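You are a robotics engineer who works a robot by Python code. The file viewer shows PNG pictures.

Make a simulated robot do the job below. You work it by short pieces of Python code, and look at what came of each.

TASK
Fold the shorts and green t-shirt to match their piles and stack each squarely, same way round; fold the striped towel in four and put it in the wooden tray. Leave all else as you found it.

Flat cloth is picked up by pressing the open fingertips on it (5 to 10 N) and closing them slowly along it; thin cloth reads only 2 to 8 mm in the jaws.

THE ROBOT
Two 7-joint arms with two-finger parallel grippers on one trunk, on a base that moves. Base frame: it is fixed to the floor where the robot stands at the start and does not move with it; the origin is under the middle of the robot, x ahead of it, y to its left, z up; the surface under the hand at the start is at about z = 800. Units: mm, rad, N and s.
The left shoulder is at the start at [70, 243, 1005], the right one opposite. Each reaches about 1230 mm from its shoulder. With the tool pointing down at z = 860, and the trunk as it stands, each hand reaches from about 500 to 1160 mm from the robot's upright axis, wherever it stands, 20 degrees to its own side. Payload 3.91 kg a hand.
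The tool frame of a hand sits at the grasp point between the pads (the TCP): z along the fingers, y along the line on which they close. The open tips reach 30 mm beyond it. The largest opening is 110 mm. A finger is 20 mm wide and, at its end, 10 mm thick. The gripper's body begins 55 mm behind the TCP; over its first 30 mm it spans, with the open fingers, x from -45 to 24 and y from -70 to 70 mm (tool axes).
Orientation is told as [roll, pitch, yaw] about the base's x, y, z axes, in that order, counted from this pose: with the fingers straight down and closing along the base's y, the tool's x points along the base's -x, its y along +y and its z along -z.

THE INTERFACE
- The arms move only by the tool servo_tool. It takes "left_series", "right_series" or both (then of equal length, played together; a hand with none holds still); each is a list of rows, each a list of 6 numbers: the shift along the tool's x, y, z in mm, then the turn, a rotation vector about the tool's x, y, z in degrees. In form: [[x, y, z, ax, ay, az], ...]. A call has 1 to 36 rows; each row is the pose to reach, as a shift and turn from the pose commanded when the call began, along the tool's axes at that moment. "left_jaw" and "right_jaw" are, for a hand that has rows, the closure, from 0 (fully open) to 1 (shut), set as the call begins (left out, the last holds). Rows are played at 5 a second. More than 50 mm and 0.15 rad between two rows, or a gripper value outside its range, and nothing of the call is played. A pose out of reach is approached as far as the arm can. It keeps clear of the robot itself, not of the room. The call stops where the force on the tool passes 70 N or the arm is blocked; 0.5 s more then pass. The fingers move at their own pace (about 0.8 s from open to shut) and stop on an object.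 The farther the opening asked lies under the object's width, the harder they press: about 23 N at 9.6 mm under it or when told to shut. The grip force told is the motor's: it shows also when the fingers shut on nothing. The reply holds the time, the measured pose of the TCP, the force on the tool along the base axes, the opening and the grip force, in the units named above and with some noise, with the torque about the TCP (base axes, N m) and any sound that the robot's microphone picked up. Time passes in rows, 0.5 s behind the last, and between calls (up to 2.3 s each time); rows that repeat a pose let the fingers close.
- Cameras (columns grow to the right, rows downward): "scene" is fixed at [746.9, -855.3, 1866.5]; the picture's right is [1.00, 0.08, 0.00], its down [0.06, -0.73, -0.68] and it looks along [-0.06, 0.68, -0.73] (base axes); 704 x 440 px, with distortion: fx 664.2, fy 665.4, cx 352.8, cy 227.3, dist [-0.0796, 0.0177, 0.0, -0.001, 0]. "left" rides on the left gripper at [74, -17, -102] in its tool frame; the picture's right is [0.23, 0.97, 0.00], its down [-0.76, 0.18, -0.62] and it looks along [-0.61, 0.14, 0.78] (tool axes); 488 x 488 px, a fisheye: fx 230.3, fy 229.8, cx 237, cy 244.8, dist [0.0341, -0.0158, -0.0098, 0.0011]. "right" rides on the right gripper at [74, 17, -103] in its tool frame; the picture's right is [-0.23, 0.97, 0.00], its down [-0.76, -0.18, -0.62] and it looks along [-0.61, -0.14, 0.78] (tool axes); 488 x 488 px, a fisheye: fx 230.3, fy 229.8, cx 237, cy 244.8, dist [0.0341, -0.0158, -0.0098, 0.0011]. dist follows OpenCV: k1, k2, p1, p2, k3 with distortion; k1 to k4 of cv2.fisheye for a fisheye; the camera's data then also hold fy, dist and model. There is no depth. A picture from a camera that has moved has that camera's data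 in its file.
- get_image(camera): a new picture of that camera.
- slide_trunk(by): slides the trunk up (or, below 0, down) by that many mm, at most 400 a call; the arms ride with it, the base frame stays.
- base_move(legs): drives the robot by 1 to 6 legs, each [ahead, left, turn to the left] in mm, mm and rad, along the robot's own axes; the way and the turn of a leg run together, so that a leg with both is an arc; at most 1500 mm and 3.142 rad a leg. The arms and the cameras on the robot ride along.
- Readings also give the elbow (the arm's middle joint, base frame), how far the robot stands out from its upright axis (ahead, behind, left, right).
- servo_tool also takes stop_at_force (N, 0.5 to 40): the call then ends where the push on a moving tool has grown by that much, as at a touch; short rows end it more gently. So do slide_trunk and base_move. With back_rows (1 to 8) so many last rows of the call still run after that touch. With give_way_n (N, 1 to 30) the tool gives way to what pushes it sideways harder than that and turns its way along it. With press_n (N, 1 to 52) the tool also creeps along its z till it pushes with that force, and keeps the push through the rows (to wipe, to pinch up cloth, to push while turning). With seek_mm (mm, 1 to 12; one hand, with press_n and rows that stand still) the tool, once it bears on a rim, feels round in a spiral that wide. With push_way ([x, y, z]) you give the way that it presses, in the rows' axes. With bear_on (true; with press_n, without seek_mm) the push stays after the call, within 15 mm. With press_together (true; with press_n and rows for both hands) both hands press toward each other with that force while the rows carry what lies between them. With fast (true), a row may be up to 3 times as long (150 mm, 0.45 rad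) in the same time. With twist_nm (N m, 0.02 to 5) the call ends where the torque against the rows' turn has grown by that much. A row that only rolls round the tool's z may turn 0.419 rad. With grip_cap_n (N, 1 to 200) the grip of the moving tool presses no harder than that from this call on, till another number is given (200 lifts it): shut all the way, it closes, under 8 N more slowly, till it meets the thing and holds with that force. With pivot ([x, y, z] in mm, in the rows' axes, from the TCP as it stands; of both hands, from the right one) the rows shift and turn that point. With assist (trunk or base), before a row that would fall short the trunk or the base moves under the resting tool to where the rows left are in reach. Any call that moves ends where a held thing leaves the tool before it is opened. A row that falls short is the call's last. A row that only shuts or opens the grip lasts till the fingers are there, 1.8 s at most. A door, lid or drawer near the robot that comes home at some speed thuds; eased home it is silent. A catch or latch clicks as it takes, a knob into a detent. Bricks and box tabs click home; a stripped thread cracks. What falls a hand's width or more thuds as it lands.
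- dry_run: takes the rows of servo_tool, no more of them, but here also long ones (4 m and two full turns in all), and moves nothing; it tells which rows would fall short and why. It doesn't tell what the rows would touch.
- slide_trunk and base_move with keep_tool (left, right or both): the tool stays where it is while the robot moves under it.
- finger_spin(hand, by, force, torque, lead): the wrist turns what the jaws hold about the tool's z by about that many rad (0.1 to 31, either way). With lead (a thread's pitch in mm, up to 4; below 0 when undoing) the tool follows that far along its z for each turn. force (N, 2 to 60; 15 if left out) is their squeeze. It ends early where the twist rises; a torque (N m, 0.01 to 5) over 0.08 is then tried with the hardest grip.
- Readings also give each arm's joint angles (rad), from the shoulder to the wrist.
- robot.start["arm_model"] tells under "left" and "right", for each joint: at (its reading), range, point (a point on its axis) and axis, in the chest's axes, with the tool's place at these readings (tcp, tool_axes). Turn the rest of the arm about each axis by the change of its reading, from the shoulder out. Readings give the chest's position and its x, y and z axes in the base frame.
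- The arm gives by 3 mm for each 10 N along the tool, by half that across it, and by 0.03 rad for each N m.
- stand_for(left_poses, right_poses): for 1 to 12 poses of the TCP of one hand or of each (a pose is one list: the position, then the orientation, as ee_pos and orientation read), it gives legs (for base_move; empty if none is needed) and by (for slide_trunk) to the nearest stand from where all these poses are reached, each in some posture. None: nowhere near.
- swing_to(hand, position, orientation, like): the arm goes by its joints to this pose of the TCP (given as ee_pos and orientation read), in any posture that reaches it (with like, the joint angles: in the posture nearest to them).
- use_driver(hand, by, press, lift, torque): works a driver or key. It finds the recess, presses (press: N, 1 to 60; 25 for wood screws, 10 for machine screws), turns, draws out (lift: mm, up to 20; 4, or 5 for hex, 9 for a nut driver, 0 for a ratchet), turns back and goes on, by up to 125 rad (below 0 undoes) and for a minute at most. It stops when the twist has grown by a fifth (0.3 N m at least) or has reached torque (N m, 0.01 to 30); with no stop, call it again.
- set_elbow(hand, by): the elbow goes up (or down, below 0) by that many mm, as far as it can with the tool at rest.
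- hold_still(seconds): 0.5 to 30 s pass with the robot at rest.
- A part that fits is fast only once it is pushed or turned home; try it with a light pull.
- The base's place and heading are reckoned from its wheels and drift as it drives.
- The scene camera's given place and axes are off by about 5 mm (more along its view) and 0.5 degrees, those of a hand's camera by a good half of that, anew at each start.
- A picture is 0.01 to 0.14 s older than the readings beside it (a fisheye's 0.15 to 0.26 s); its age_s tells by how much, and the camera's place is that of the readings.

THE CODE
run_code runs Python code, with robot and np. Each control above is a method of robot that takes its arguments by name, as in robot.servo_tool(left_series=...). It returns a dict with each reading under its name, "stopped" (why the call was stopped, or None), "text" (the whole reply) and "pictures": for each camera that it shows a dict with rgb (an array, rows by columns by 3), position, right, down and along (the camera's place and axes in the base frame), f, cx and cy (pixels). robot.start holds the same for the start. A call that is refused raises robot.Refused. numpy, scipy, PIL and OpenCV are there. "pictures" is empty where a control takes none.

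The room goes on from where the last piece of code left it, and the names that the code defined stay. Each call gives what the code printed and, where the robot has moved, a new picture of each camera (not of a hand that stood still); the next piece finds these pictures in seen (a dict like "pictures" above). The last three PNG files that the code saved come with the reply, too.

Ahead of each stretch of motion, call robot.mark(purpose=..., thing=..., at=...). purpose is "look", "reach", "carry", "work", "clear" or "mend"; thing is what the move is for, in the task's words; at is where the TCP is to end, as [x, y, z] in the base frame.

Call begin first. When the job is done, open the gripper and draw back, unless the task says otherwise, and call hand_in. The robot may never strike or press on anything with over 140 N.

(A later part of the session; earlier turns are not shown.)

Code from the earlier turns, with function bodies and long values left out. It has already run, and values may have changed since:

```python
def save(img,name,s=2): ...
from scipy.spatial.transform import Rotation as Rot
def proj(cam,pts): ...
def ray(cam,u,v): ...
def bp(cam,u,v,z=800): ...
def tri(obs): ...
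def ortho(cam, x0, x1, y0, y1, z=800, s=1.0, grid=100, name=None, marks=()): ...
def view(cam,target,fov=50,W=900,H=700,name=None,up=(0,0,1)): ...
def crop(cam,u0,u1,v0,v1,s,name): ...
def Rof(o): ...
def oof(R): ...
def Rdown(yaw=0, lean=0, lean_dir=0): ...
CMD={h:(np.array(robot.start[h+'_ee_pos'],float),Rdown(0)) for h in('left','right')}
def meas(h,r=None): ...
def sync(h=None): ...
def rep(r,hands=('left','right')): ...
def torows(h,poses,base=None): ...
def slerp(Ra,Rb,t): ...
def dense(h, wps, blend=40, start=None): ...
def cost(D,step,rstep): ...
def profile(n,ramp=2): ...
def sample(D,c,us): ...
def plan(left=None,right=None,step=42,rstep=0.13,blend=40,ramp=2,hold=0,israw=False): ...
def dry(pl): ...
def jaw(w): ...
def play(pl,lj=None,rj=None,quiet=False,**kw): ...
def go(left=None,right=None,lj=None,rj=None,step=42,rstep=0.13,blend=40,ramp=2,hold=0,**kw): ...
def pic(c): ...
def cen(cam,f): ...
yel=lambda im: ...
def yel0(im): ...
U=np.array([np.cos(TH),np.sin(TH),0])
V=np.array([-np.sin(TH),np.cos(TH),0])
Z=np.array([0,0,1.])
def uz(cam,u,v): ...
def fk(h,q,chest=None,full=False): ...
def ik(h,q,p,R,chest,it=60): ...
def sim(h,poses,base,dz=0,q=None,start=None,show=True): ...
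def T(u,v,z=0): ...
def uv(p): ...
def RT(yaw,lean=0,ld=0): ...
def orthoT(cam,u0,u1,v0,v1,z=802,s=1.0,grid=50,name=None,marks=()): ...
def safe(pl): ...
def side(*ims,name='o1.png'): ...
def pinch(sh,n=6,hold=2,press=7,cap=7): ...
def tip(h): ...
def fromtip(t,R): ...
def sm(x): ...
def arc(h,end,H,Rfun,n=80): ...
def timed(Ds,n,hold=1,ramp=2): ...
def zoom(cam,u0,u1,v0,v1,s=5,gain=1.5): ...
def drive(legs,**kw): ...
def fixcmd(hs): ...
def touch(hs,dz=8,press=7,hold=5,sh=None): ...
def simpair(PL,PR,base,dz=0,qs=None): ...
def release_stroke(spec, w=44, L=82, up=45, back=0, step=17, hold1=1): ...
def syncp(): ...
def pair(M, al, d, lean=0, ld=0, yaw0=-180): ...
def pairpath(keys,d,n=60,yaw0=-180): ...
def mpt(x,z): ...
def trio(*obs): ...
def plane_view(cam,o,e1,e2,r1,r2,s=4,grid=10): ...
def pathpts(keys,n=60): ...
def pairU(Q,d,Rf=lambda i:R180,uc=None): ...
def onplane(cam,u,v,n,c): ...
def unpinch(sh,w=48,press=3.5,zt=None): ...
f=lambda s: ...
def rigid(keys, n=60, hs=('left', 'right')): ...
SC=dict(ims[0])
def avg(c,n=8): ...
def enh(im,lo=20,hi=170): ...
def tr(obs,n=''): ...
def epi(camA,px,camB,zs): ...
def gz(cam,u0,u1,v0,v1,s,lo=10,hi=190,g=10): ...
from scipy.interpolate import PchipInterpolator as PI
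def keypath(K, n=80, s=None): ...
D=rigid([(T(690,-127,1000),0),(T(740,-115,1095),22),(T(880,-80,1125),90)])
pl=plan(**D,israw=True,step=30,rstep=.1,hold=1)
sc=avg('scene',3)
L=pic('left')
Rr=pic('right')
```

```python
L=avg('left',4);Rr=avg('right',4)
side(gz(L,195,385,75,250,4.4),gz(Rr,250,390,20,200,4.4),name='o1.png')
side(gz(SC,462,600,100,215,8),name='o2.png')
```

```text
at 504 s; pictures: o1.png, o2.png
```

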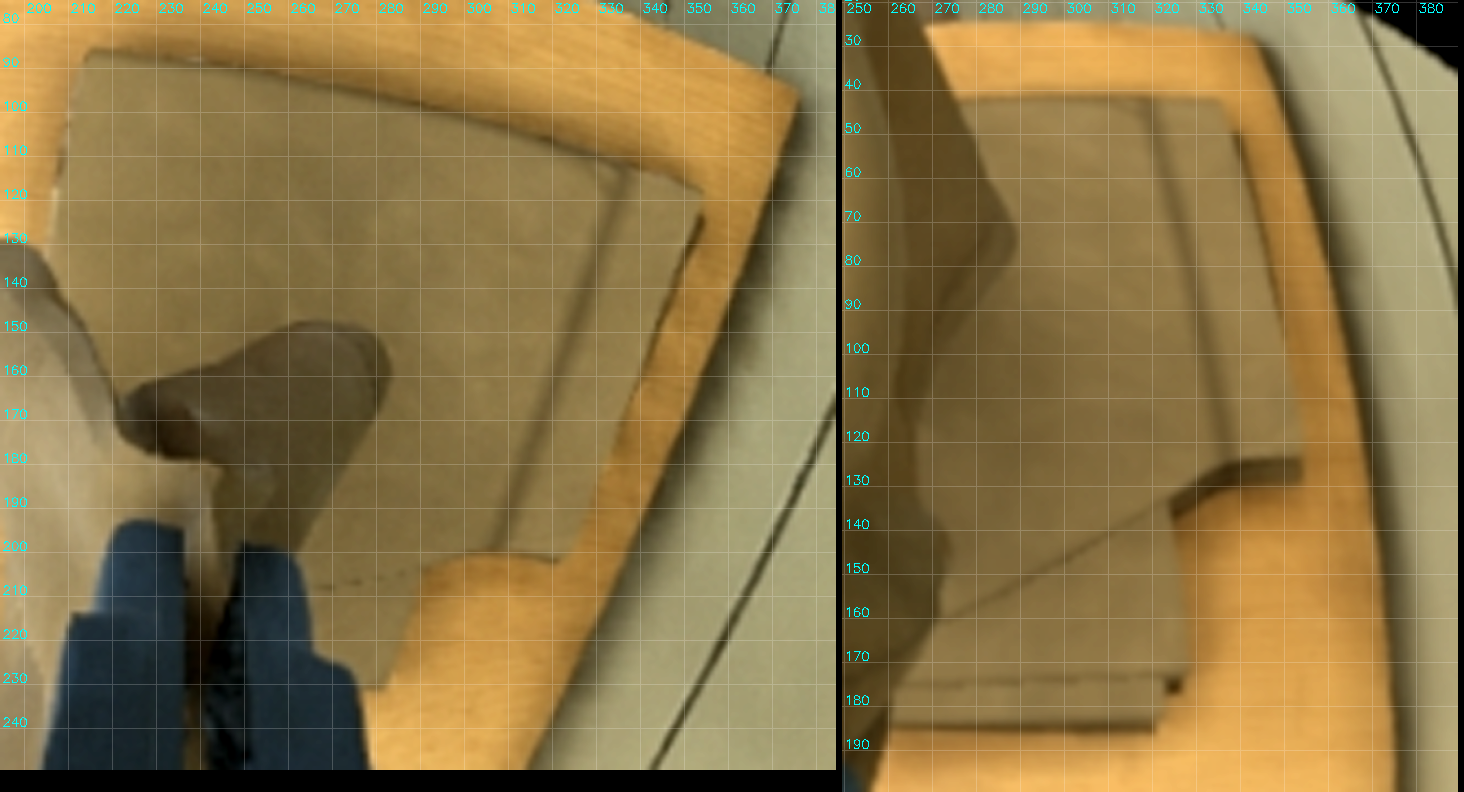

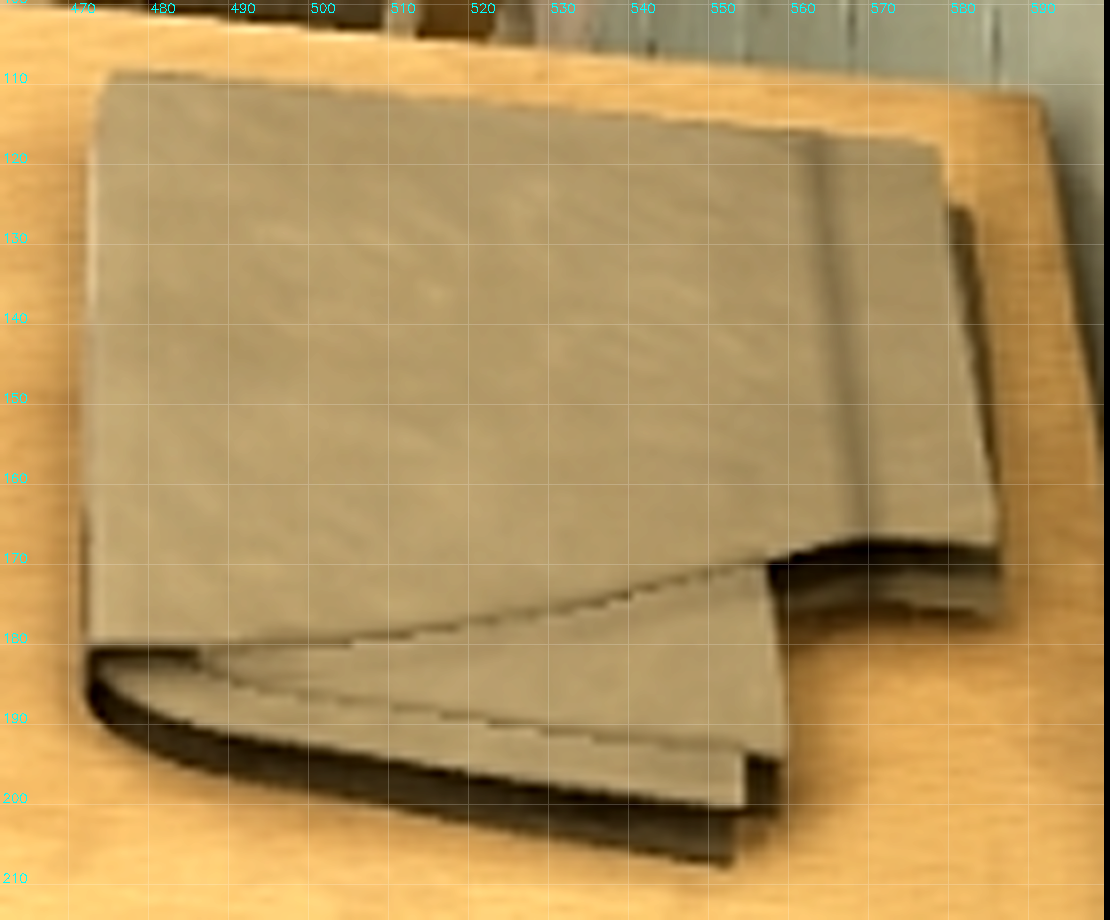

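```python
A=dict(table=((376,96),(343.5,28),(591.5,111.8)),wfar=((354,117.5),(335.5,42.3),(579,117.8)),wnear=((322,202),(353.5,123.5),(586.3,168)),hem=((281.5,231),(328,173),(559.7,194)))
for k,(l,r_,s_) in A.items():
    tr([(L,*l),(Rr,*r_)],k+' LR');tr([(L,*l),(SC,*s_)],k+' LS')
    for z in((800,) if k=='table' else (826,832)):print('   z',z,[uv(onplane(c,*p_,Z,z)).round().tolist() for c,p_ in((L,l),(Rr,r_),(SC,s_))])
print('fold far',uv(onplane(L,215,86,Z,828)).round(),uv(onplane(SC,475,108.7,Z,828)).round(),'fold near',uv(onplane(SC,472.3,180.5,Z,828)).round(),'low hem',uv(onplane(Rr,320.5,183.5,Z,818)).round())
# wall: a board line seen by both hand cameras lies at one height; use line spacing vs the scene
for c,pts in((L,[(384.5,165),(365,208),(342.5,249)]),(Rr,[(370,26),(381,55),(389,88)])):
    for uw in(1225,1240,1260):
        print(uw,[round(onplane(c,*p_,U,uw)[2]) for p_ in pts],end='; ')
    print()
save(enh(plane_view(sc,T(0,430,0),U,Z,(820,1100),(800,1200),s=3,grid=20),10,200),'o1.png',1)
```

```text
table LR [1209.  694.] 795.0 [0. 0.]
table LS [1224.  698.] 787.0 [8.7 8.7]
   z 800 [[1207.0, 693.0], [1207.0, 691.0], [1228.0, 687.0]]
wfar LR [1164.  628.] 819.0 [0. 0.]
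wfar LS [1177.  630.] 814.0 [8.9 8.9]
   z 826 [[1161.0, 628.0], [1161.0, 624.0], [1182.0, 619.0]]
   z 832 [[1158.0, 628.0], [1159.0, 620.0], [1180.0, 611.0]]
wnear LR [1166.  433.] 821.0 [1.2 1.2]
wnear LS [1177.  431.] 816.0 [6.8 6.8]
   z 826 [[1164.0, 436.0], [1162.0, 432.0], [1180.0, 423.0]]
   z 832 [[1161.0, 438.0], [1159.0, 431.0], [1178.0, 416.0]]
hem LR [1102.  334.] 814.0 [2.2 2.2]
hem LS [1109.  334.] 815.0 [4.5 4.5]
   z 826 [[1100.0, 342.0], [1096.0, 334.0], [1110.0, 324.0]]
   z 832 [[1098.0, 345.0], [1094.0, 334.0], [1108.0, 317.0]]
fold far [900. 613.] [914. 614.] fold near [911. 338.] low hem [1081.  314.]
1225 [888, 892, 893]; 1240 [868, 873, 874]; 1260 [843, 847, 848]; 
1225 [890, 890, 886]; 1240 [868, 868, 864]; 1260 [840, 840, 835];
at 504 s; pictures: o1.png
```

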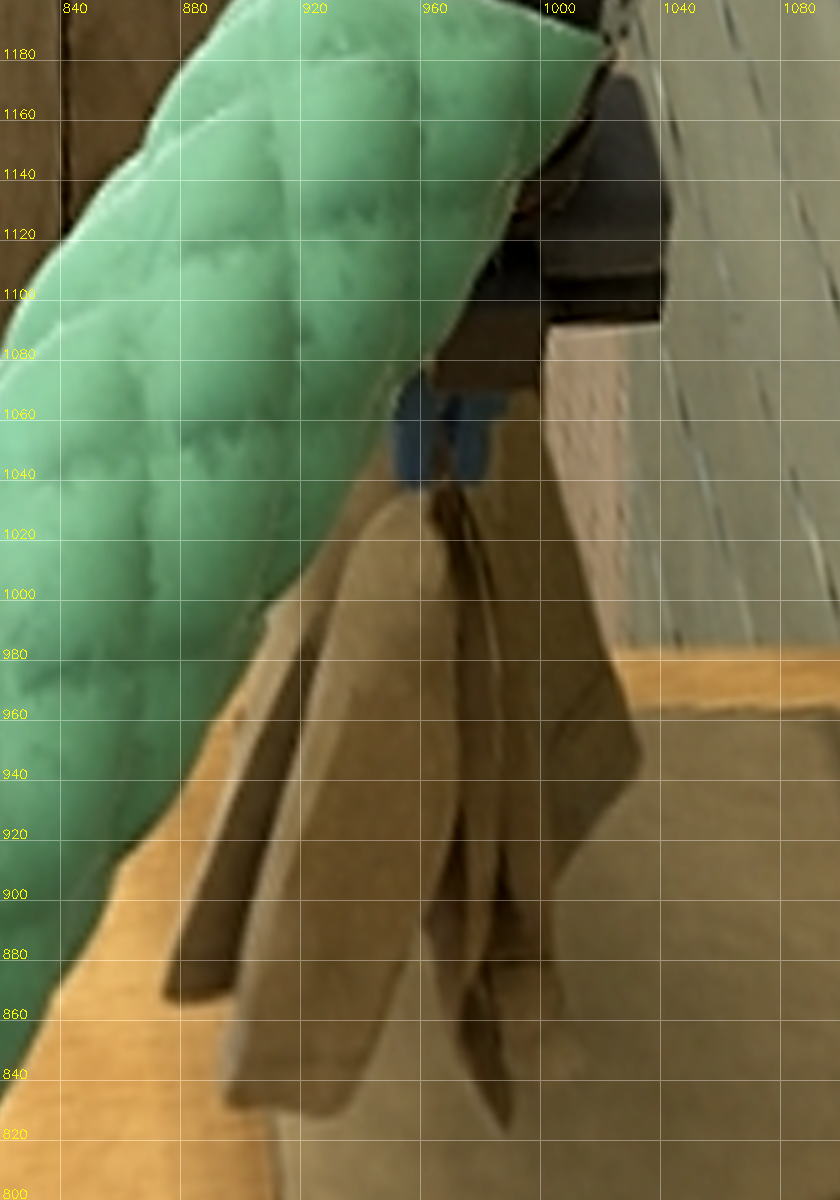

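```python
M0=(tip('left')+tip('right'))/2;print(uv(M0),M0[2])
G0={h:CMD[h] for h in CMD};T0={h:tip(h) for h in CMD}
def pose2(u,v,z,turn,lean):
    G=Rot.from_rotvec(-V*np.radians(lean)).as_matrix()@Rot.from_euler('z',turn,degrees=True).as_matrix()
    return {h:fromtip(T(u,v,z)+G@(T0[h]-M0),G@G0[h][1]) for h in G0}
def path2(K,n=70,s=None):
    K=np.array(K,float);s=np.r_[0,np.cumsum(np.linalg.norm(np.diff(K[:,:3],axis=0),axis=1)+1)] if s is None else s
    Q=PI(s,K)(np.linspace(0,s[-1],n));Ps=[pose2(*q) for q in Q]
    return {h:[p[h] for p in Ps] for h in G0}
print(pose2(1000,478,1100,0,50)['left'][1][:,2])
D=path2([[*uv(M0),M0[2],0,0],[1030,462,1118,2,28],[1105,481,1095,2.7,55]])
pl=plan(**D,israw=True,step=20,rstep=.09,ramp=3,hold=2)
safe(pl)
D2=path2([[1105,481,1095,2.7,55],[1135,481,1000,2.7,55],[1030,480,940,2.7,55],[923,478,858,2.7,55]])
print(robot.dry_run(**{h+'_series':torows(h,pl[h][::3]+D2[h][::6]+D2[h][-1:]) for h in pl})['text'])
```

```text
[949.08375824 430.87658264] 1123.2038138465923
[ 0.76234651 -0.04187118 -0.64581313]
every row is in reach
at 504 s; pictures: scene
```

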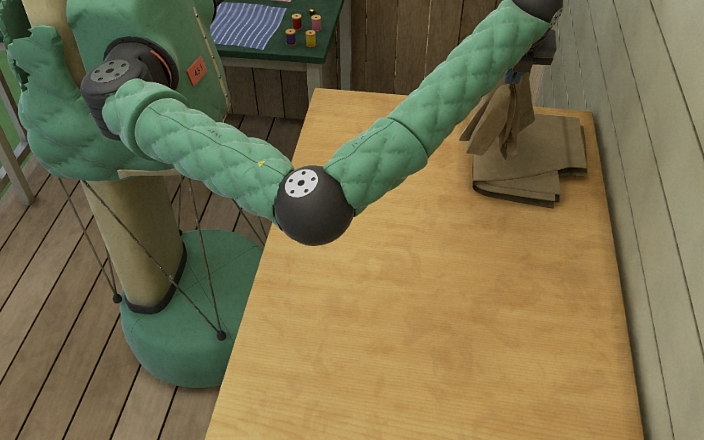

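```python
robot.mark(purpose='carry',thing='shorts',at=list(map(float,T(899,478,875))))
play(pl)
sc=pic('scene');L=pic('left');Rr=pic('right')
save(enh(zoom(sc,450,640,20,220,5,1),10,200),'o1.png',1)
side(enh(orthoT(L,900,1280,300,700,z=900,s=2,grid=50),10,200),enh(orthoT(Rr,900,1280,260,660,z=900,s=2,grid=50),10,200),name='o2.png')
print(uv(tip('left')),uv(tip('right')))
```

```text
t=507.3 stop=None
  left p=[1112.7  529.1 1113.4] o=[ 54.6  -1.4 -92.5] F=[ 0.1 -0.3 -1.3] w=6.0 g=17.9 err=[ 0.  -0.  -0.1]
  right p=[1101.7  295.3 1111. ] o=[ 54.6   6.4 -70.9] F=[-0.6  0.2 -2.2] w=5.0 g=23.0 err=[-0.4 -0.2  0. ]
  > left joints allow a turn about the tool's z of: [2.967, -4.712]
  > right joints allow a turn about the tool's z of: [4.538, -2.443]
[1104.88565322  592.34820346] [1105.11434678  369.65179654]
at 507 s; pictures: scene, right, left, o1.png, o2.png
```

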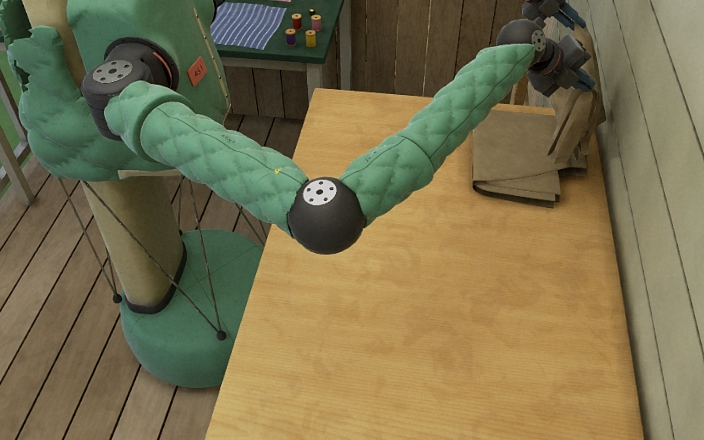

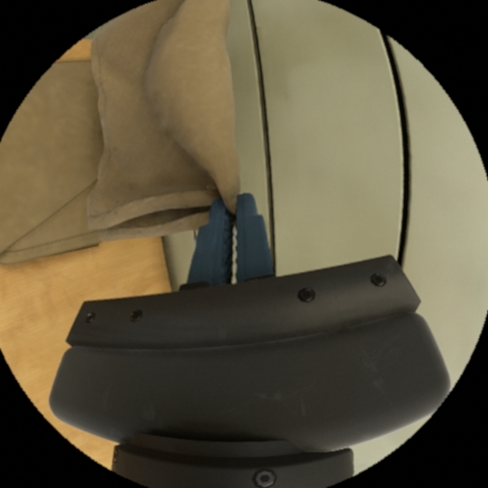

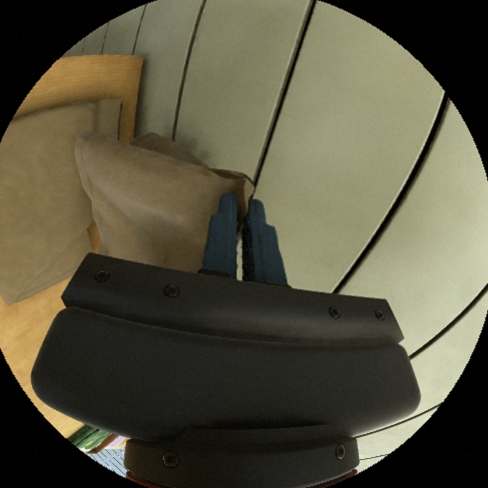

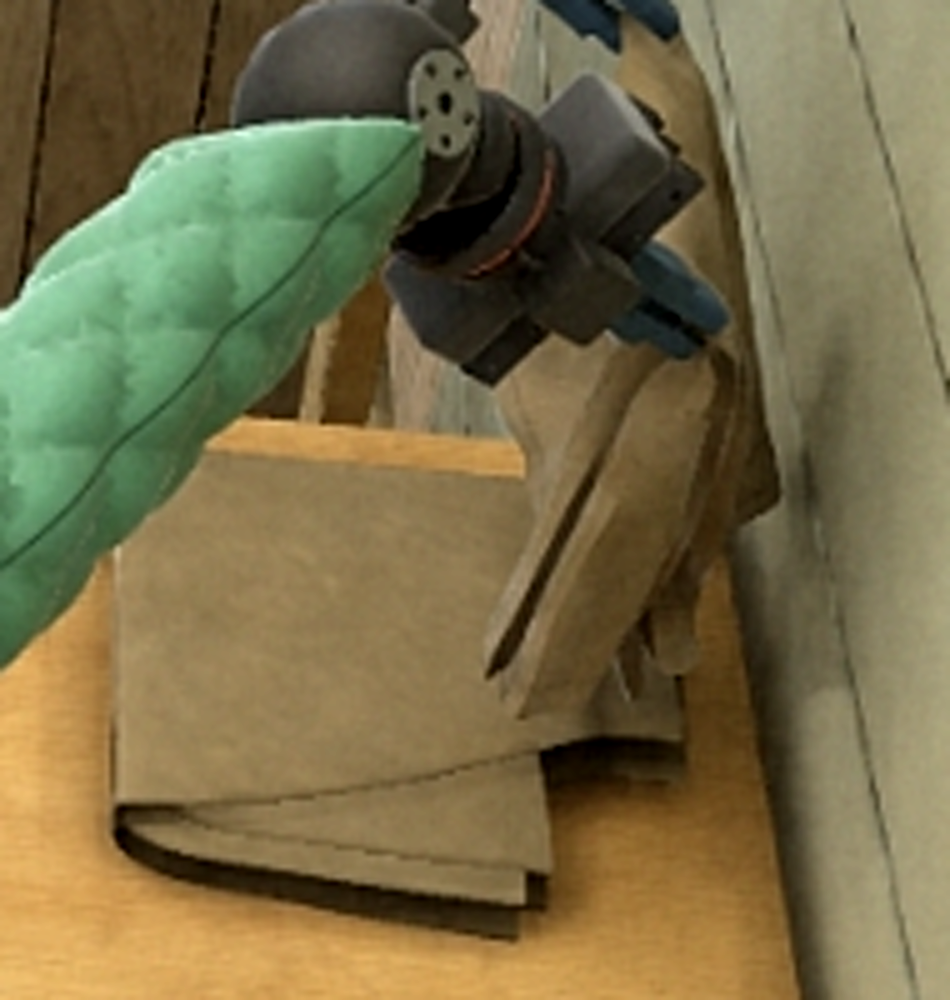

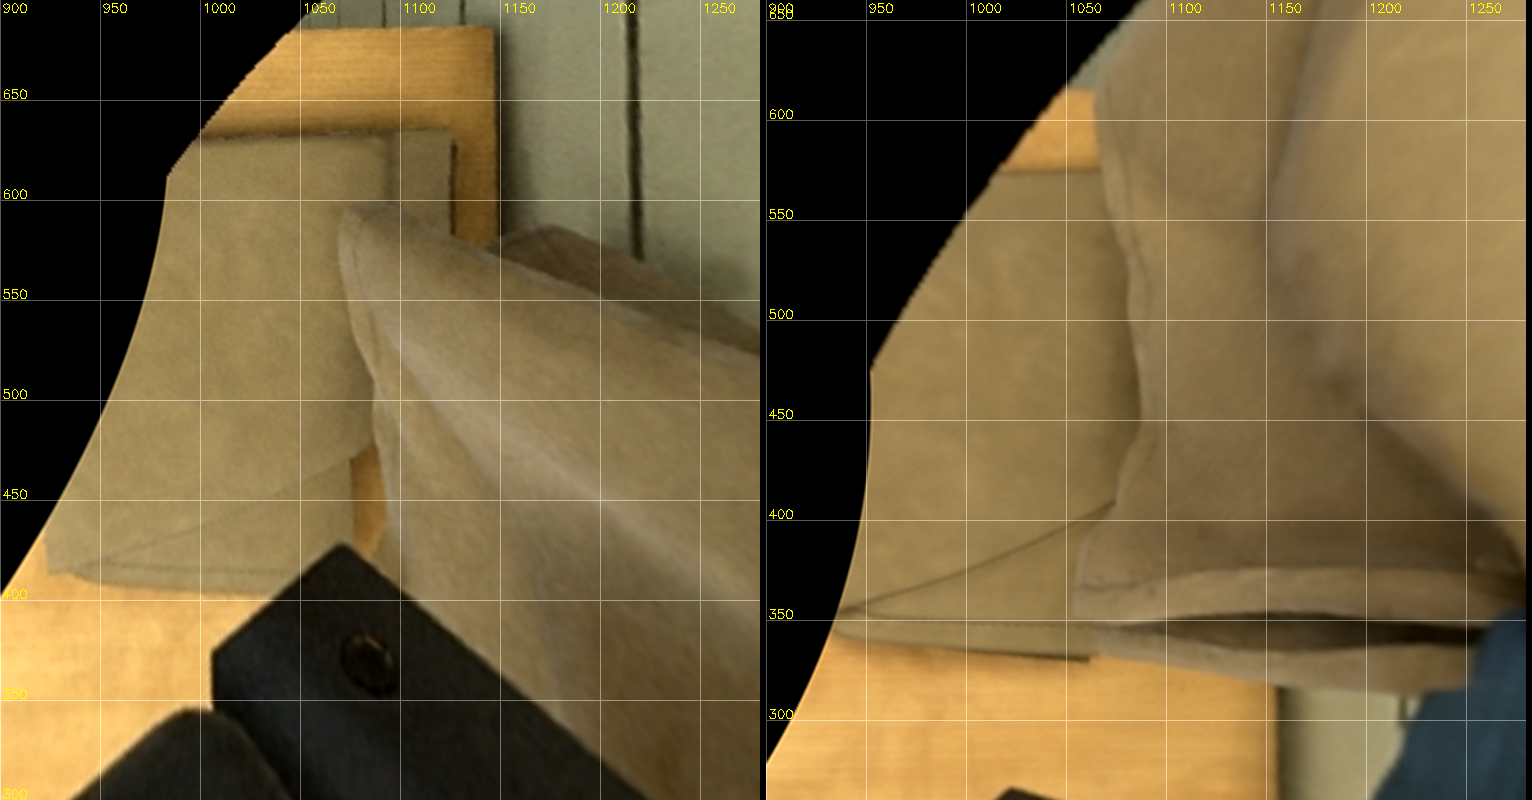

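```python
ims=[]
for uw in(1215,1230,1245):
    row=[enh(plane_view(c,T(uw,0,0),V,Z,(480,560),(820,1250),s=2,grid=50),10,220) for c in(SC,L,Rr)]
    ims+=row+[np.zeros((row[0].shape[0],30,3),np.uint8)]
side(*ims,name='o1.png')
```

```text
at 507 s; pictures: o1.png
```

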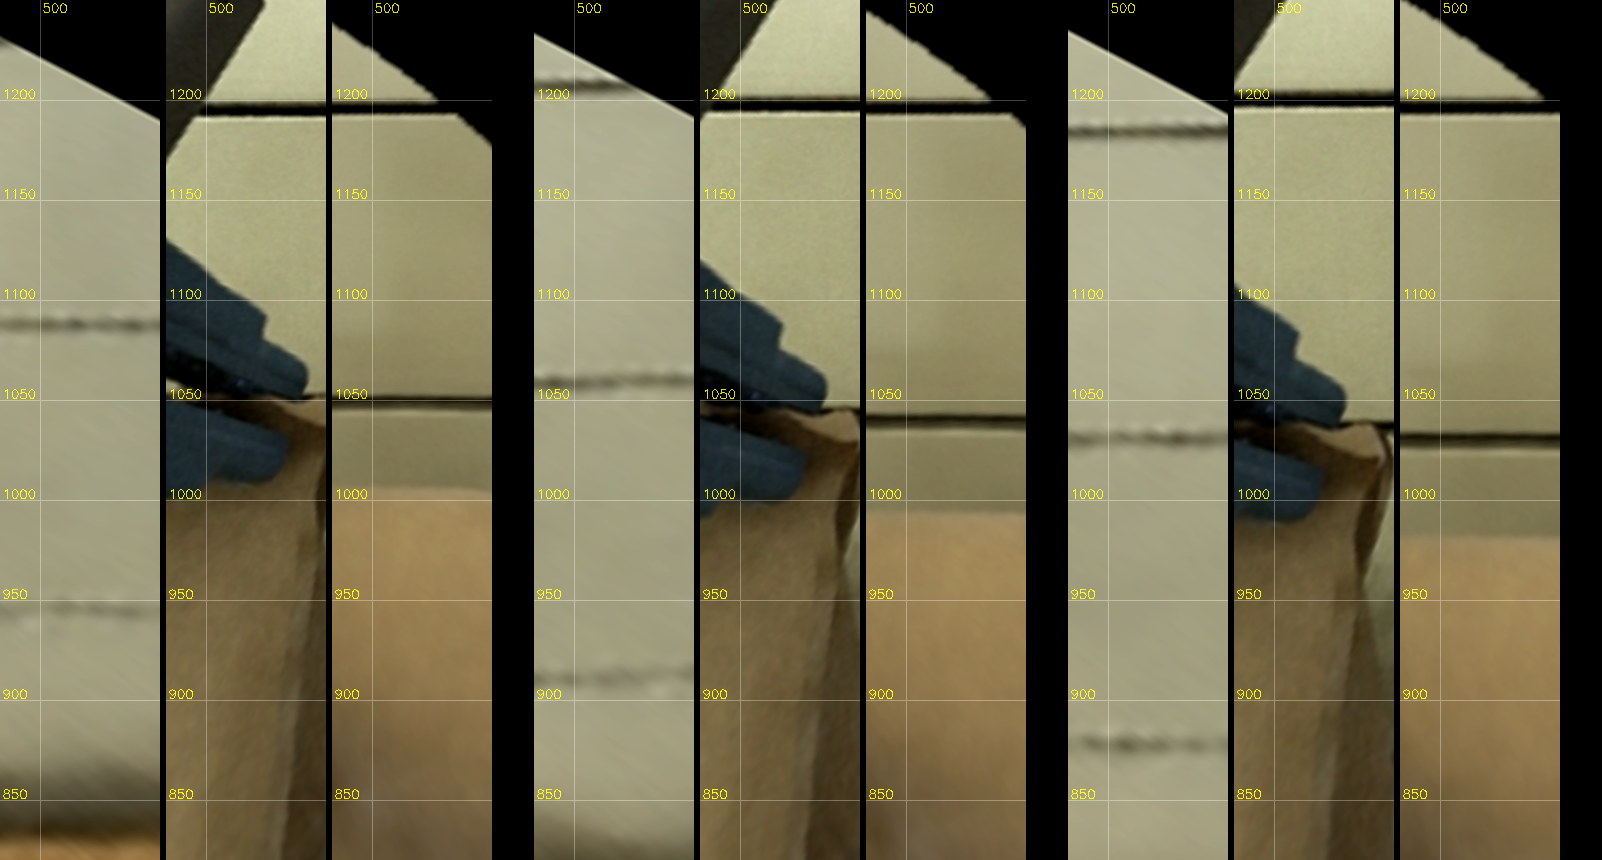

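```python
D=path2([[1105,481,1095,2.7,55],[1150,481,1075,2.7,38],[1166,481,1035,2.7,26],[1163,481,996,2.7,24]])
mx=max(uv(p+R@np.array([x,y,z]))[0] for h in D for p,R in D[h] for x in(-45,24) for y in(-70,70) for z in(-55,-85));print('body max u',mx)
pl=plan(**D,israw=True,step=14,rstep=.07,ramp=2,hold=1)
safe(pl)
play(pl)
sc=pic('scene');L=pic('left');Rr=pic('right')
save(enh(zoom(sc,470,650,60,230,5.5,1),10,200),'o1.png',1)
```

```text
body max u 1211.6150211946538
t=511.1 stop=None
  left p=[1183.4  525.  1024.6] o=[ 24.1  -0.8 -92. ] F=[ 0.  -0.1 -0.4] w=5.9 g=17.7 err=[-0.2 -0.   0. ]
  right p=[1170.8  290.9 1022.1] o=[ 25.1  16.7 -77. ] F=[ 0.   0.2 -1. ] w=4.9 g=22.5 err=[-0.5 -0.6  1.2]
  > left joints allow a turn about the tool's z of: [2.094, -3.84]
  > right joints allow a turn about the tool's z of: [4.014, -1.92]
at 511 s; pictures: scene, right, left, o1.png
```

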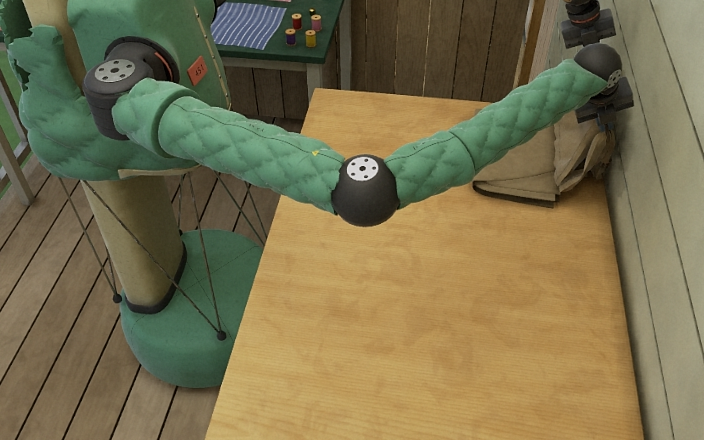

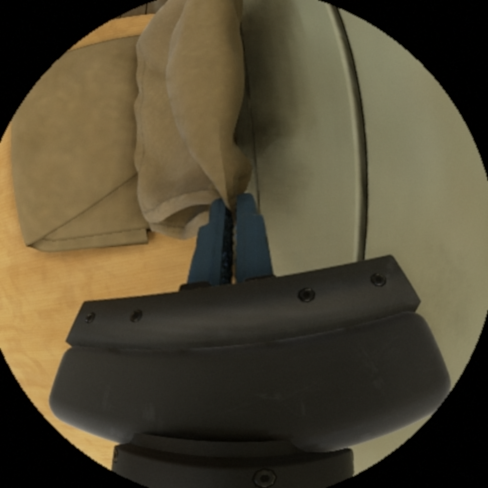

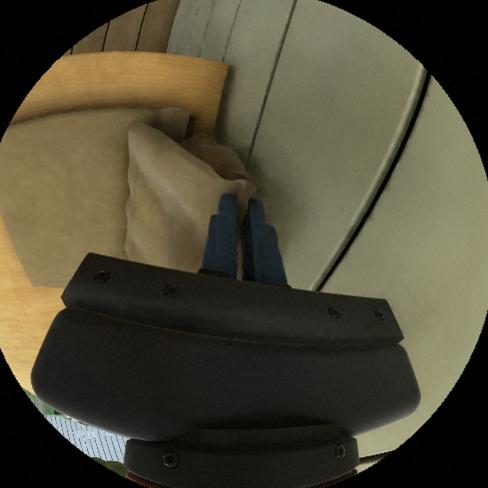

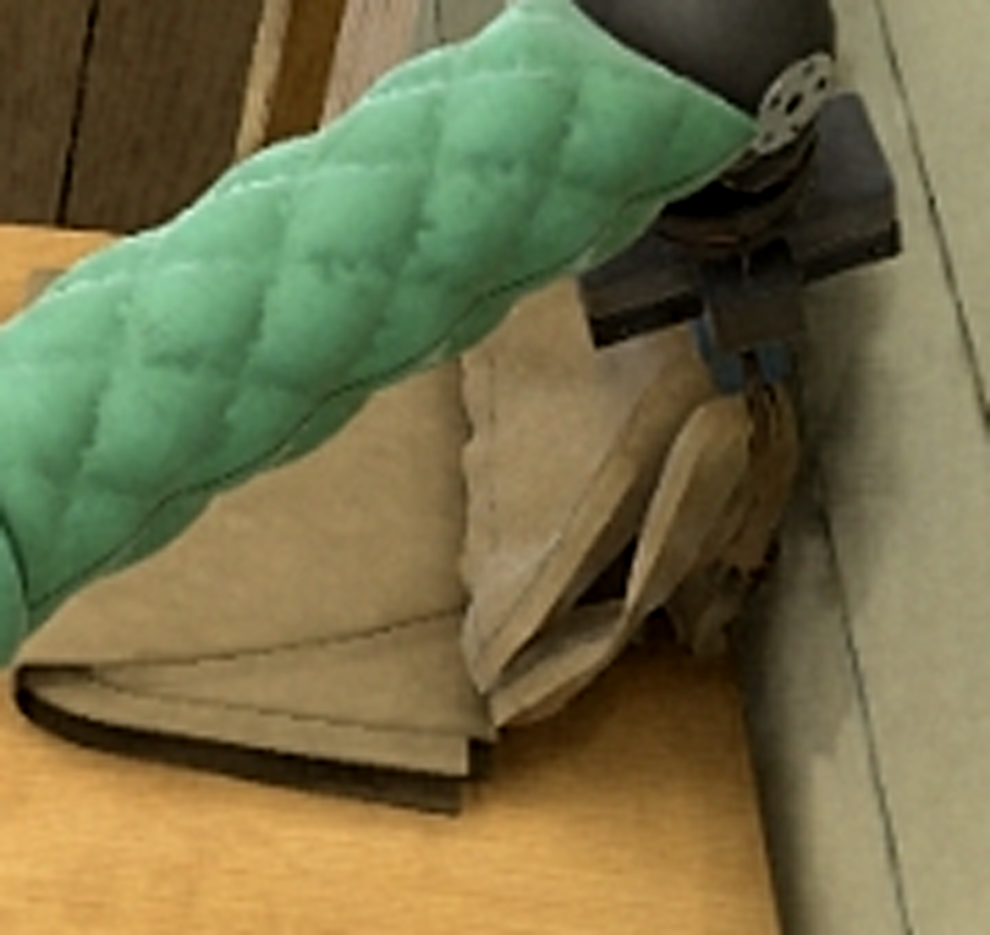

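```python
D=path2([[1163,481,996,2.7,24],[1125,481,1000,2.7,10],[1085,481,998,2.7,-6]])
mx=max(uv(p+R@np.array([x,y,z]))[0] for h in D for p,R in D[h] for x in(-45,24) for y in(-70,70) for z in(-55,-85));print('body max u',mx)
pl=plan(**D,israw=True,step=14,rstep=.08,ramp=1,hold=1)
safe(pl)
play(pl)
sc=pic('scene');L=pic('left');Rr=pic('right')
save(enh(zoom(sc,470,650,60,230,5.5,1),10,200),'o1.png',1)
```

```text
body max u 1209.8438377102725
t=513.4 stop=None
  left p=[1121.5  528.4 1028. ] o=[ -6.2   0.3 -92. ] F=[ 0.4 -0.1 -0.5] w=5.7 g=17.6 err=[-0.1 -0.2 -0.5]
  right p=[1106.7  294.3 1025.7] o=[ -6.4  22.7 -87.7] F=[ 1.   0.7 -0.4] w=4.8 g=22.9 err=[-0.5 -0.9  0.9]
  > left joints allow a turn about the tool's z of: [1.92, -4.014]
  > right joints allow a turn about the tool's z of: [4.363, -1.92]
at 513 s; pictures: scene, right, left, o1.png
```

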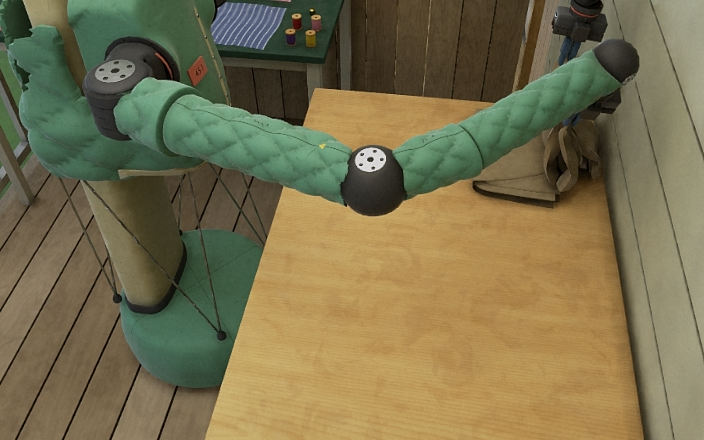

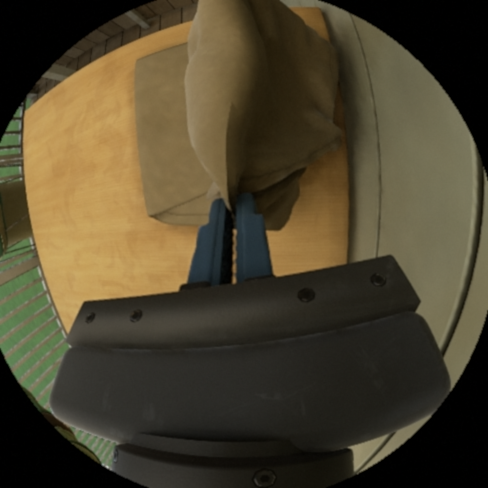

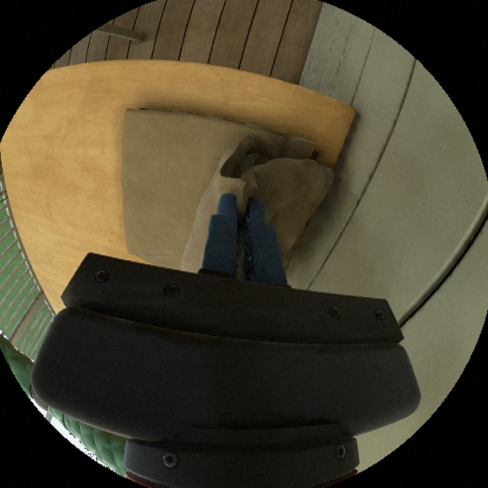

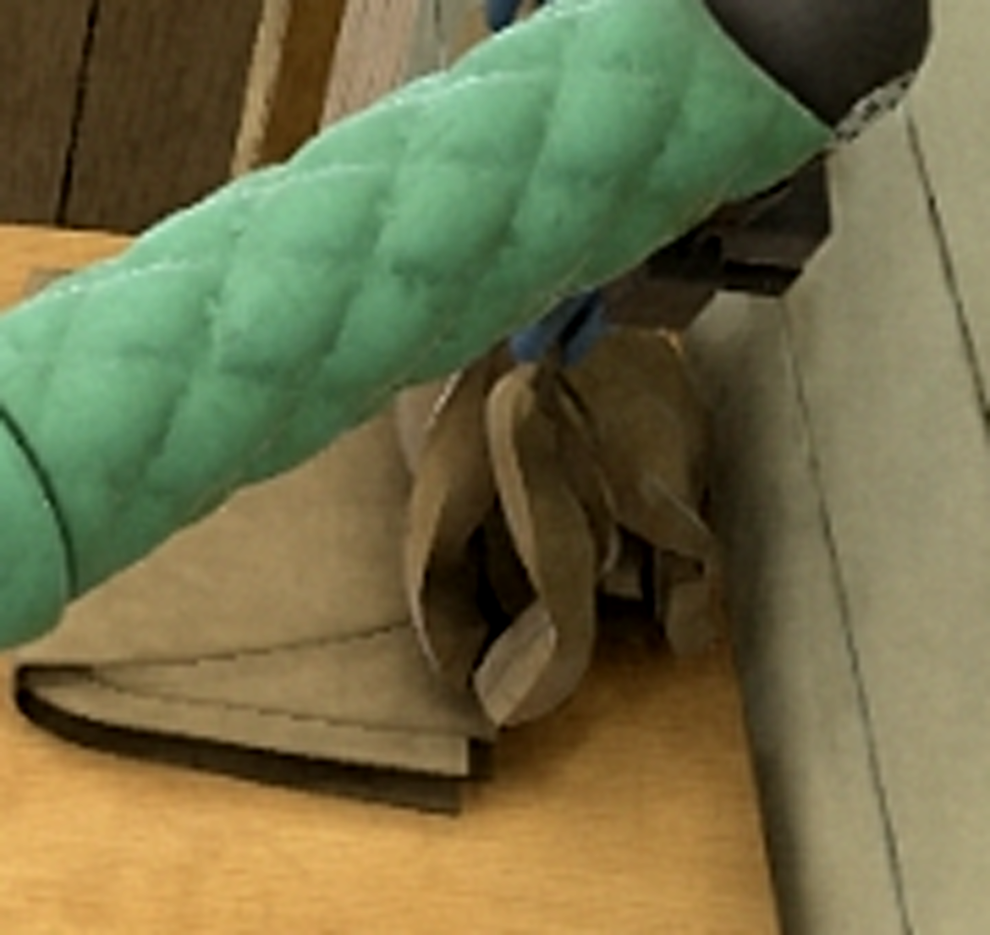

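```python
D=path2([[1085,481,998,2.7,-6],[1050,481,1002,2.7,-4],[1015,481,1000,2.7,2]])
pl=plan(**D,israw=True,step=14,rstep=.08,ramp=1,hold=1)
safe(pl)
play(pl)
sc=pic('scene');L=pic('left');Rr=pic('right')
save(enh(zoom(sc,460,640,60,230,5.5,1),10,200),'o1.png',1)
```

```text
t=515.4 stop=None
  left p=[1047.6  532.  1030.3] o=[  1.5   0.  -91.8] F=[ 0.4 -0.2 -0.9] w=5.7 g=18.0 err=[ 0.2 -0.9 -0.5]
  right p=[1033.6  298.5 1027.2] o=[  1.9  21.9 -85. ] F=[ 0.8  0.5 -0.7] w=4.8 g=23.1 err=[-0.  -1.   0.2]
  > left joints allow a turn about the tool's z of: [2.269, -3.84]
  > right joints allow a turn about the tool's z of: [4.189, -2.094]
at 516 s; pictures: scene, right, left, o1.png
```

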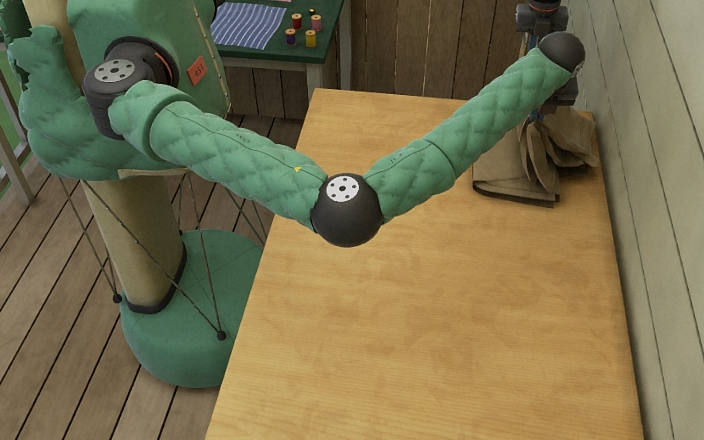

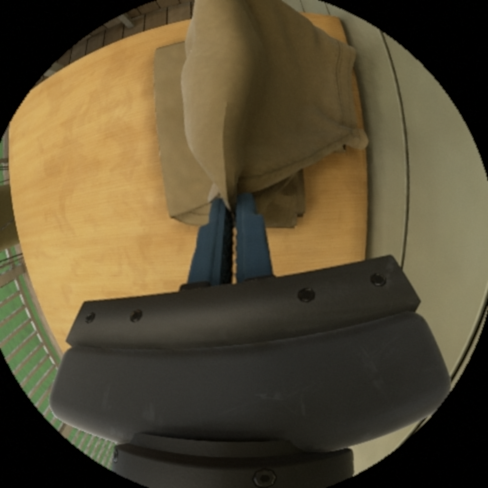

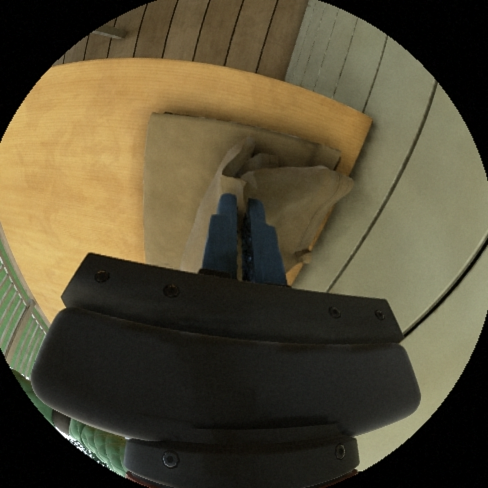

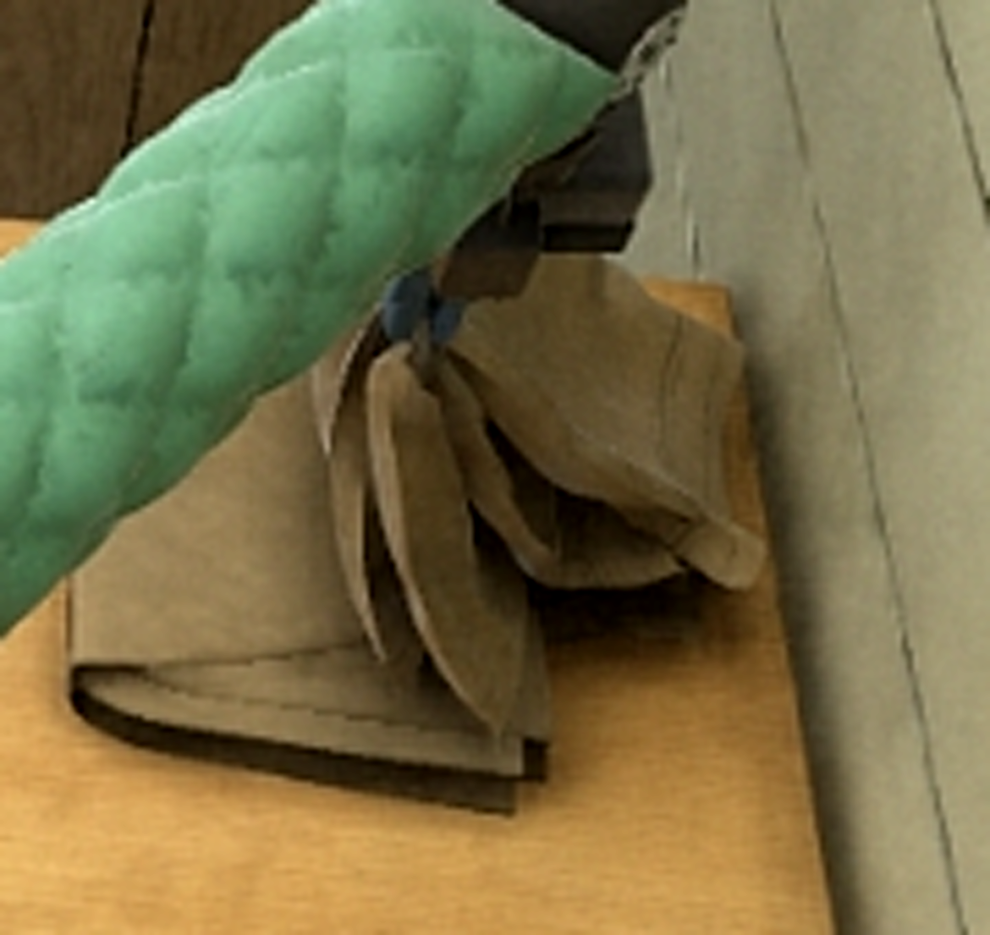

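```python
for nm,c,p_ in(('lead outer corner',sc,(529.5,180)),('lead outer 2',sc,(536,181)),('inner outer corner',sc,(550.3,193.8)),('waist outer',sc,(598,162)),('lead inner corner',L,(249,137)),('inner inner corner',L,(272,157)),('waist centre',L,(353,182))):
    print(nm,[(z,uv(onplane(c,*p_,Z,z)).round().tolist()) for z in(820,830,845)])
side(gz(L,180,370,100,280,5),gz(Rr,160,380,10,240,3.8),name='o1.png')
```

```text
lead outer corner [(820, [1045.0, 368.0]), (830, [1042.0, 357.0]), (845, [1039.0, 340.0])]
lead outer 2 [(820, [1060.0, 367.0]), (830, [1057.0, 355.0]), (845, [1053.0, 338.0])]
inner outer corner [(820, [1090.0, 328.0]), (830, [1088.0, 317.0]), (845, [1083.0, 301.0])]
waist outer [(820, [1213.0, 457.0]), (830, [1209.0, 445.0]), (845, [1203.0, 427.0])]
lead inner corner [(820, [1032.0, 606.0]), (830, [1031.0, 607.0]), (845, [1029.0, 610.0])]
inner inner corner [(820, [1071.0, 587.0]), (830, [1069.0, 589.0]), (845, [1065.0, 593.0])]
waist centre [(820, [1210.0, 589.0]), (830, [1203.0, 592.0]), (845, [1192.0, 596.0])]
at 516 s; pictures: o1.png
```

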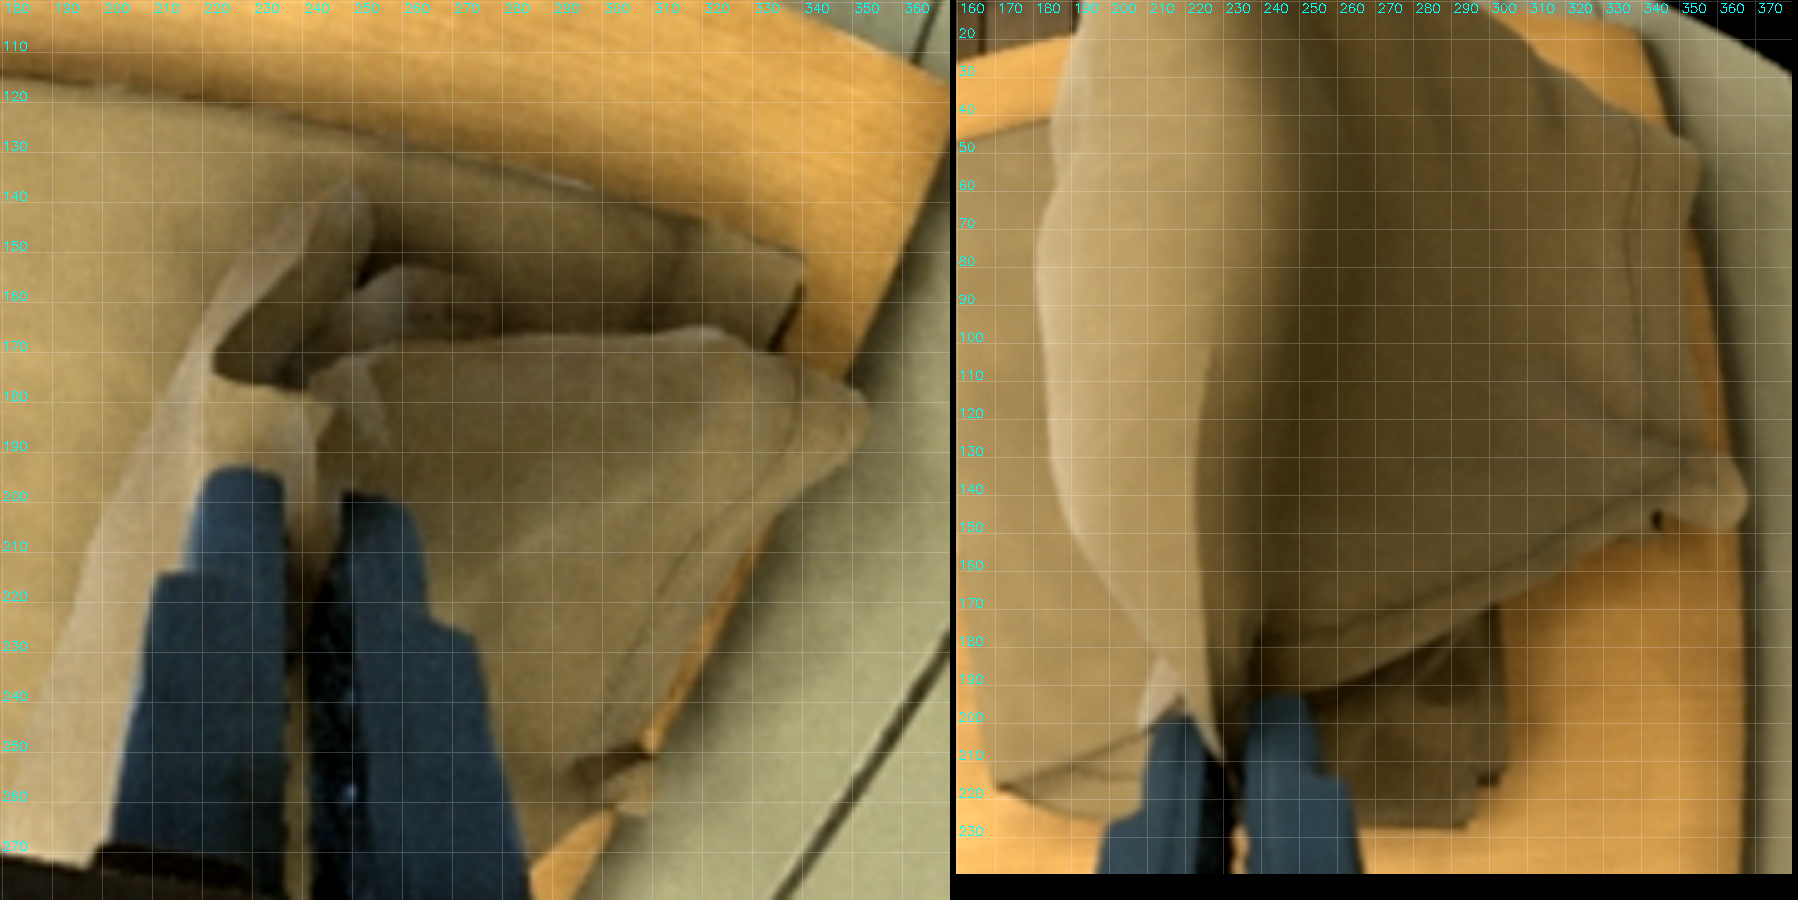

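```python
robot.mark(purpose='mend',thing='shorts',at=list(map(float,T(1015,481,1054))))
D=path2([[1015,481,1000,2.7,2],[1018,482,1024,2.7,-3]])
pl=plan(**D,israw=True,step=12,rstep=.08,ramp=1,hold=4)
play(safe(pl))
sc=pic('scene');L=pic('left');Rr=pic('right')
save(enh(zoom(sc,460,640,60,230,5.5,1),10,200),'o1.png',1)
```

```text
t=517.3 stop=None
  left p=[1052.7  533.9 1054. ] o=[ -3.    0.1 -91.8] F=[ 0.1 -0.6 -1. ] w=5.7 g=17.4 err=[-0.4  0.3 -0.7]
  right p=[1038.5  300.2 1051.4] o=[ -3.1  22.3 -86.8] F=[ 1.1  0.7 -0.7] w=4.8 g=23.3 err=[-0.5  0.   0.5]
  > left joints allow a turn about the tool's z of: [2.094, -3.84]
  > right joints allow a turn about the tool's z of: [4.363, -2.094]
at 518 s; pictures: scene, right, left, o1.png
```

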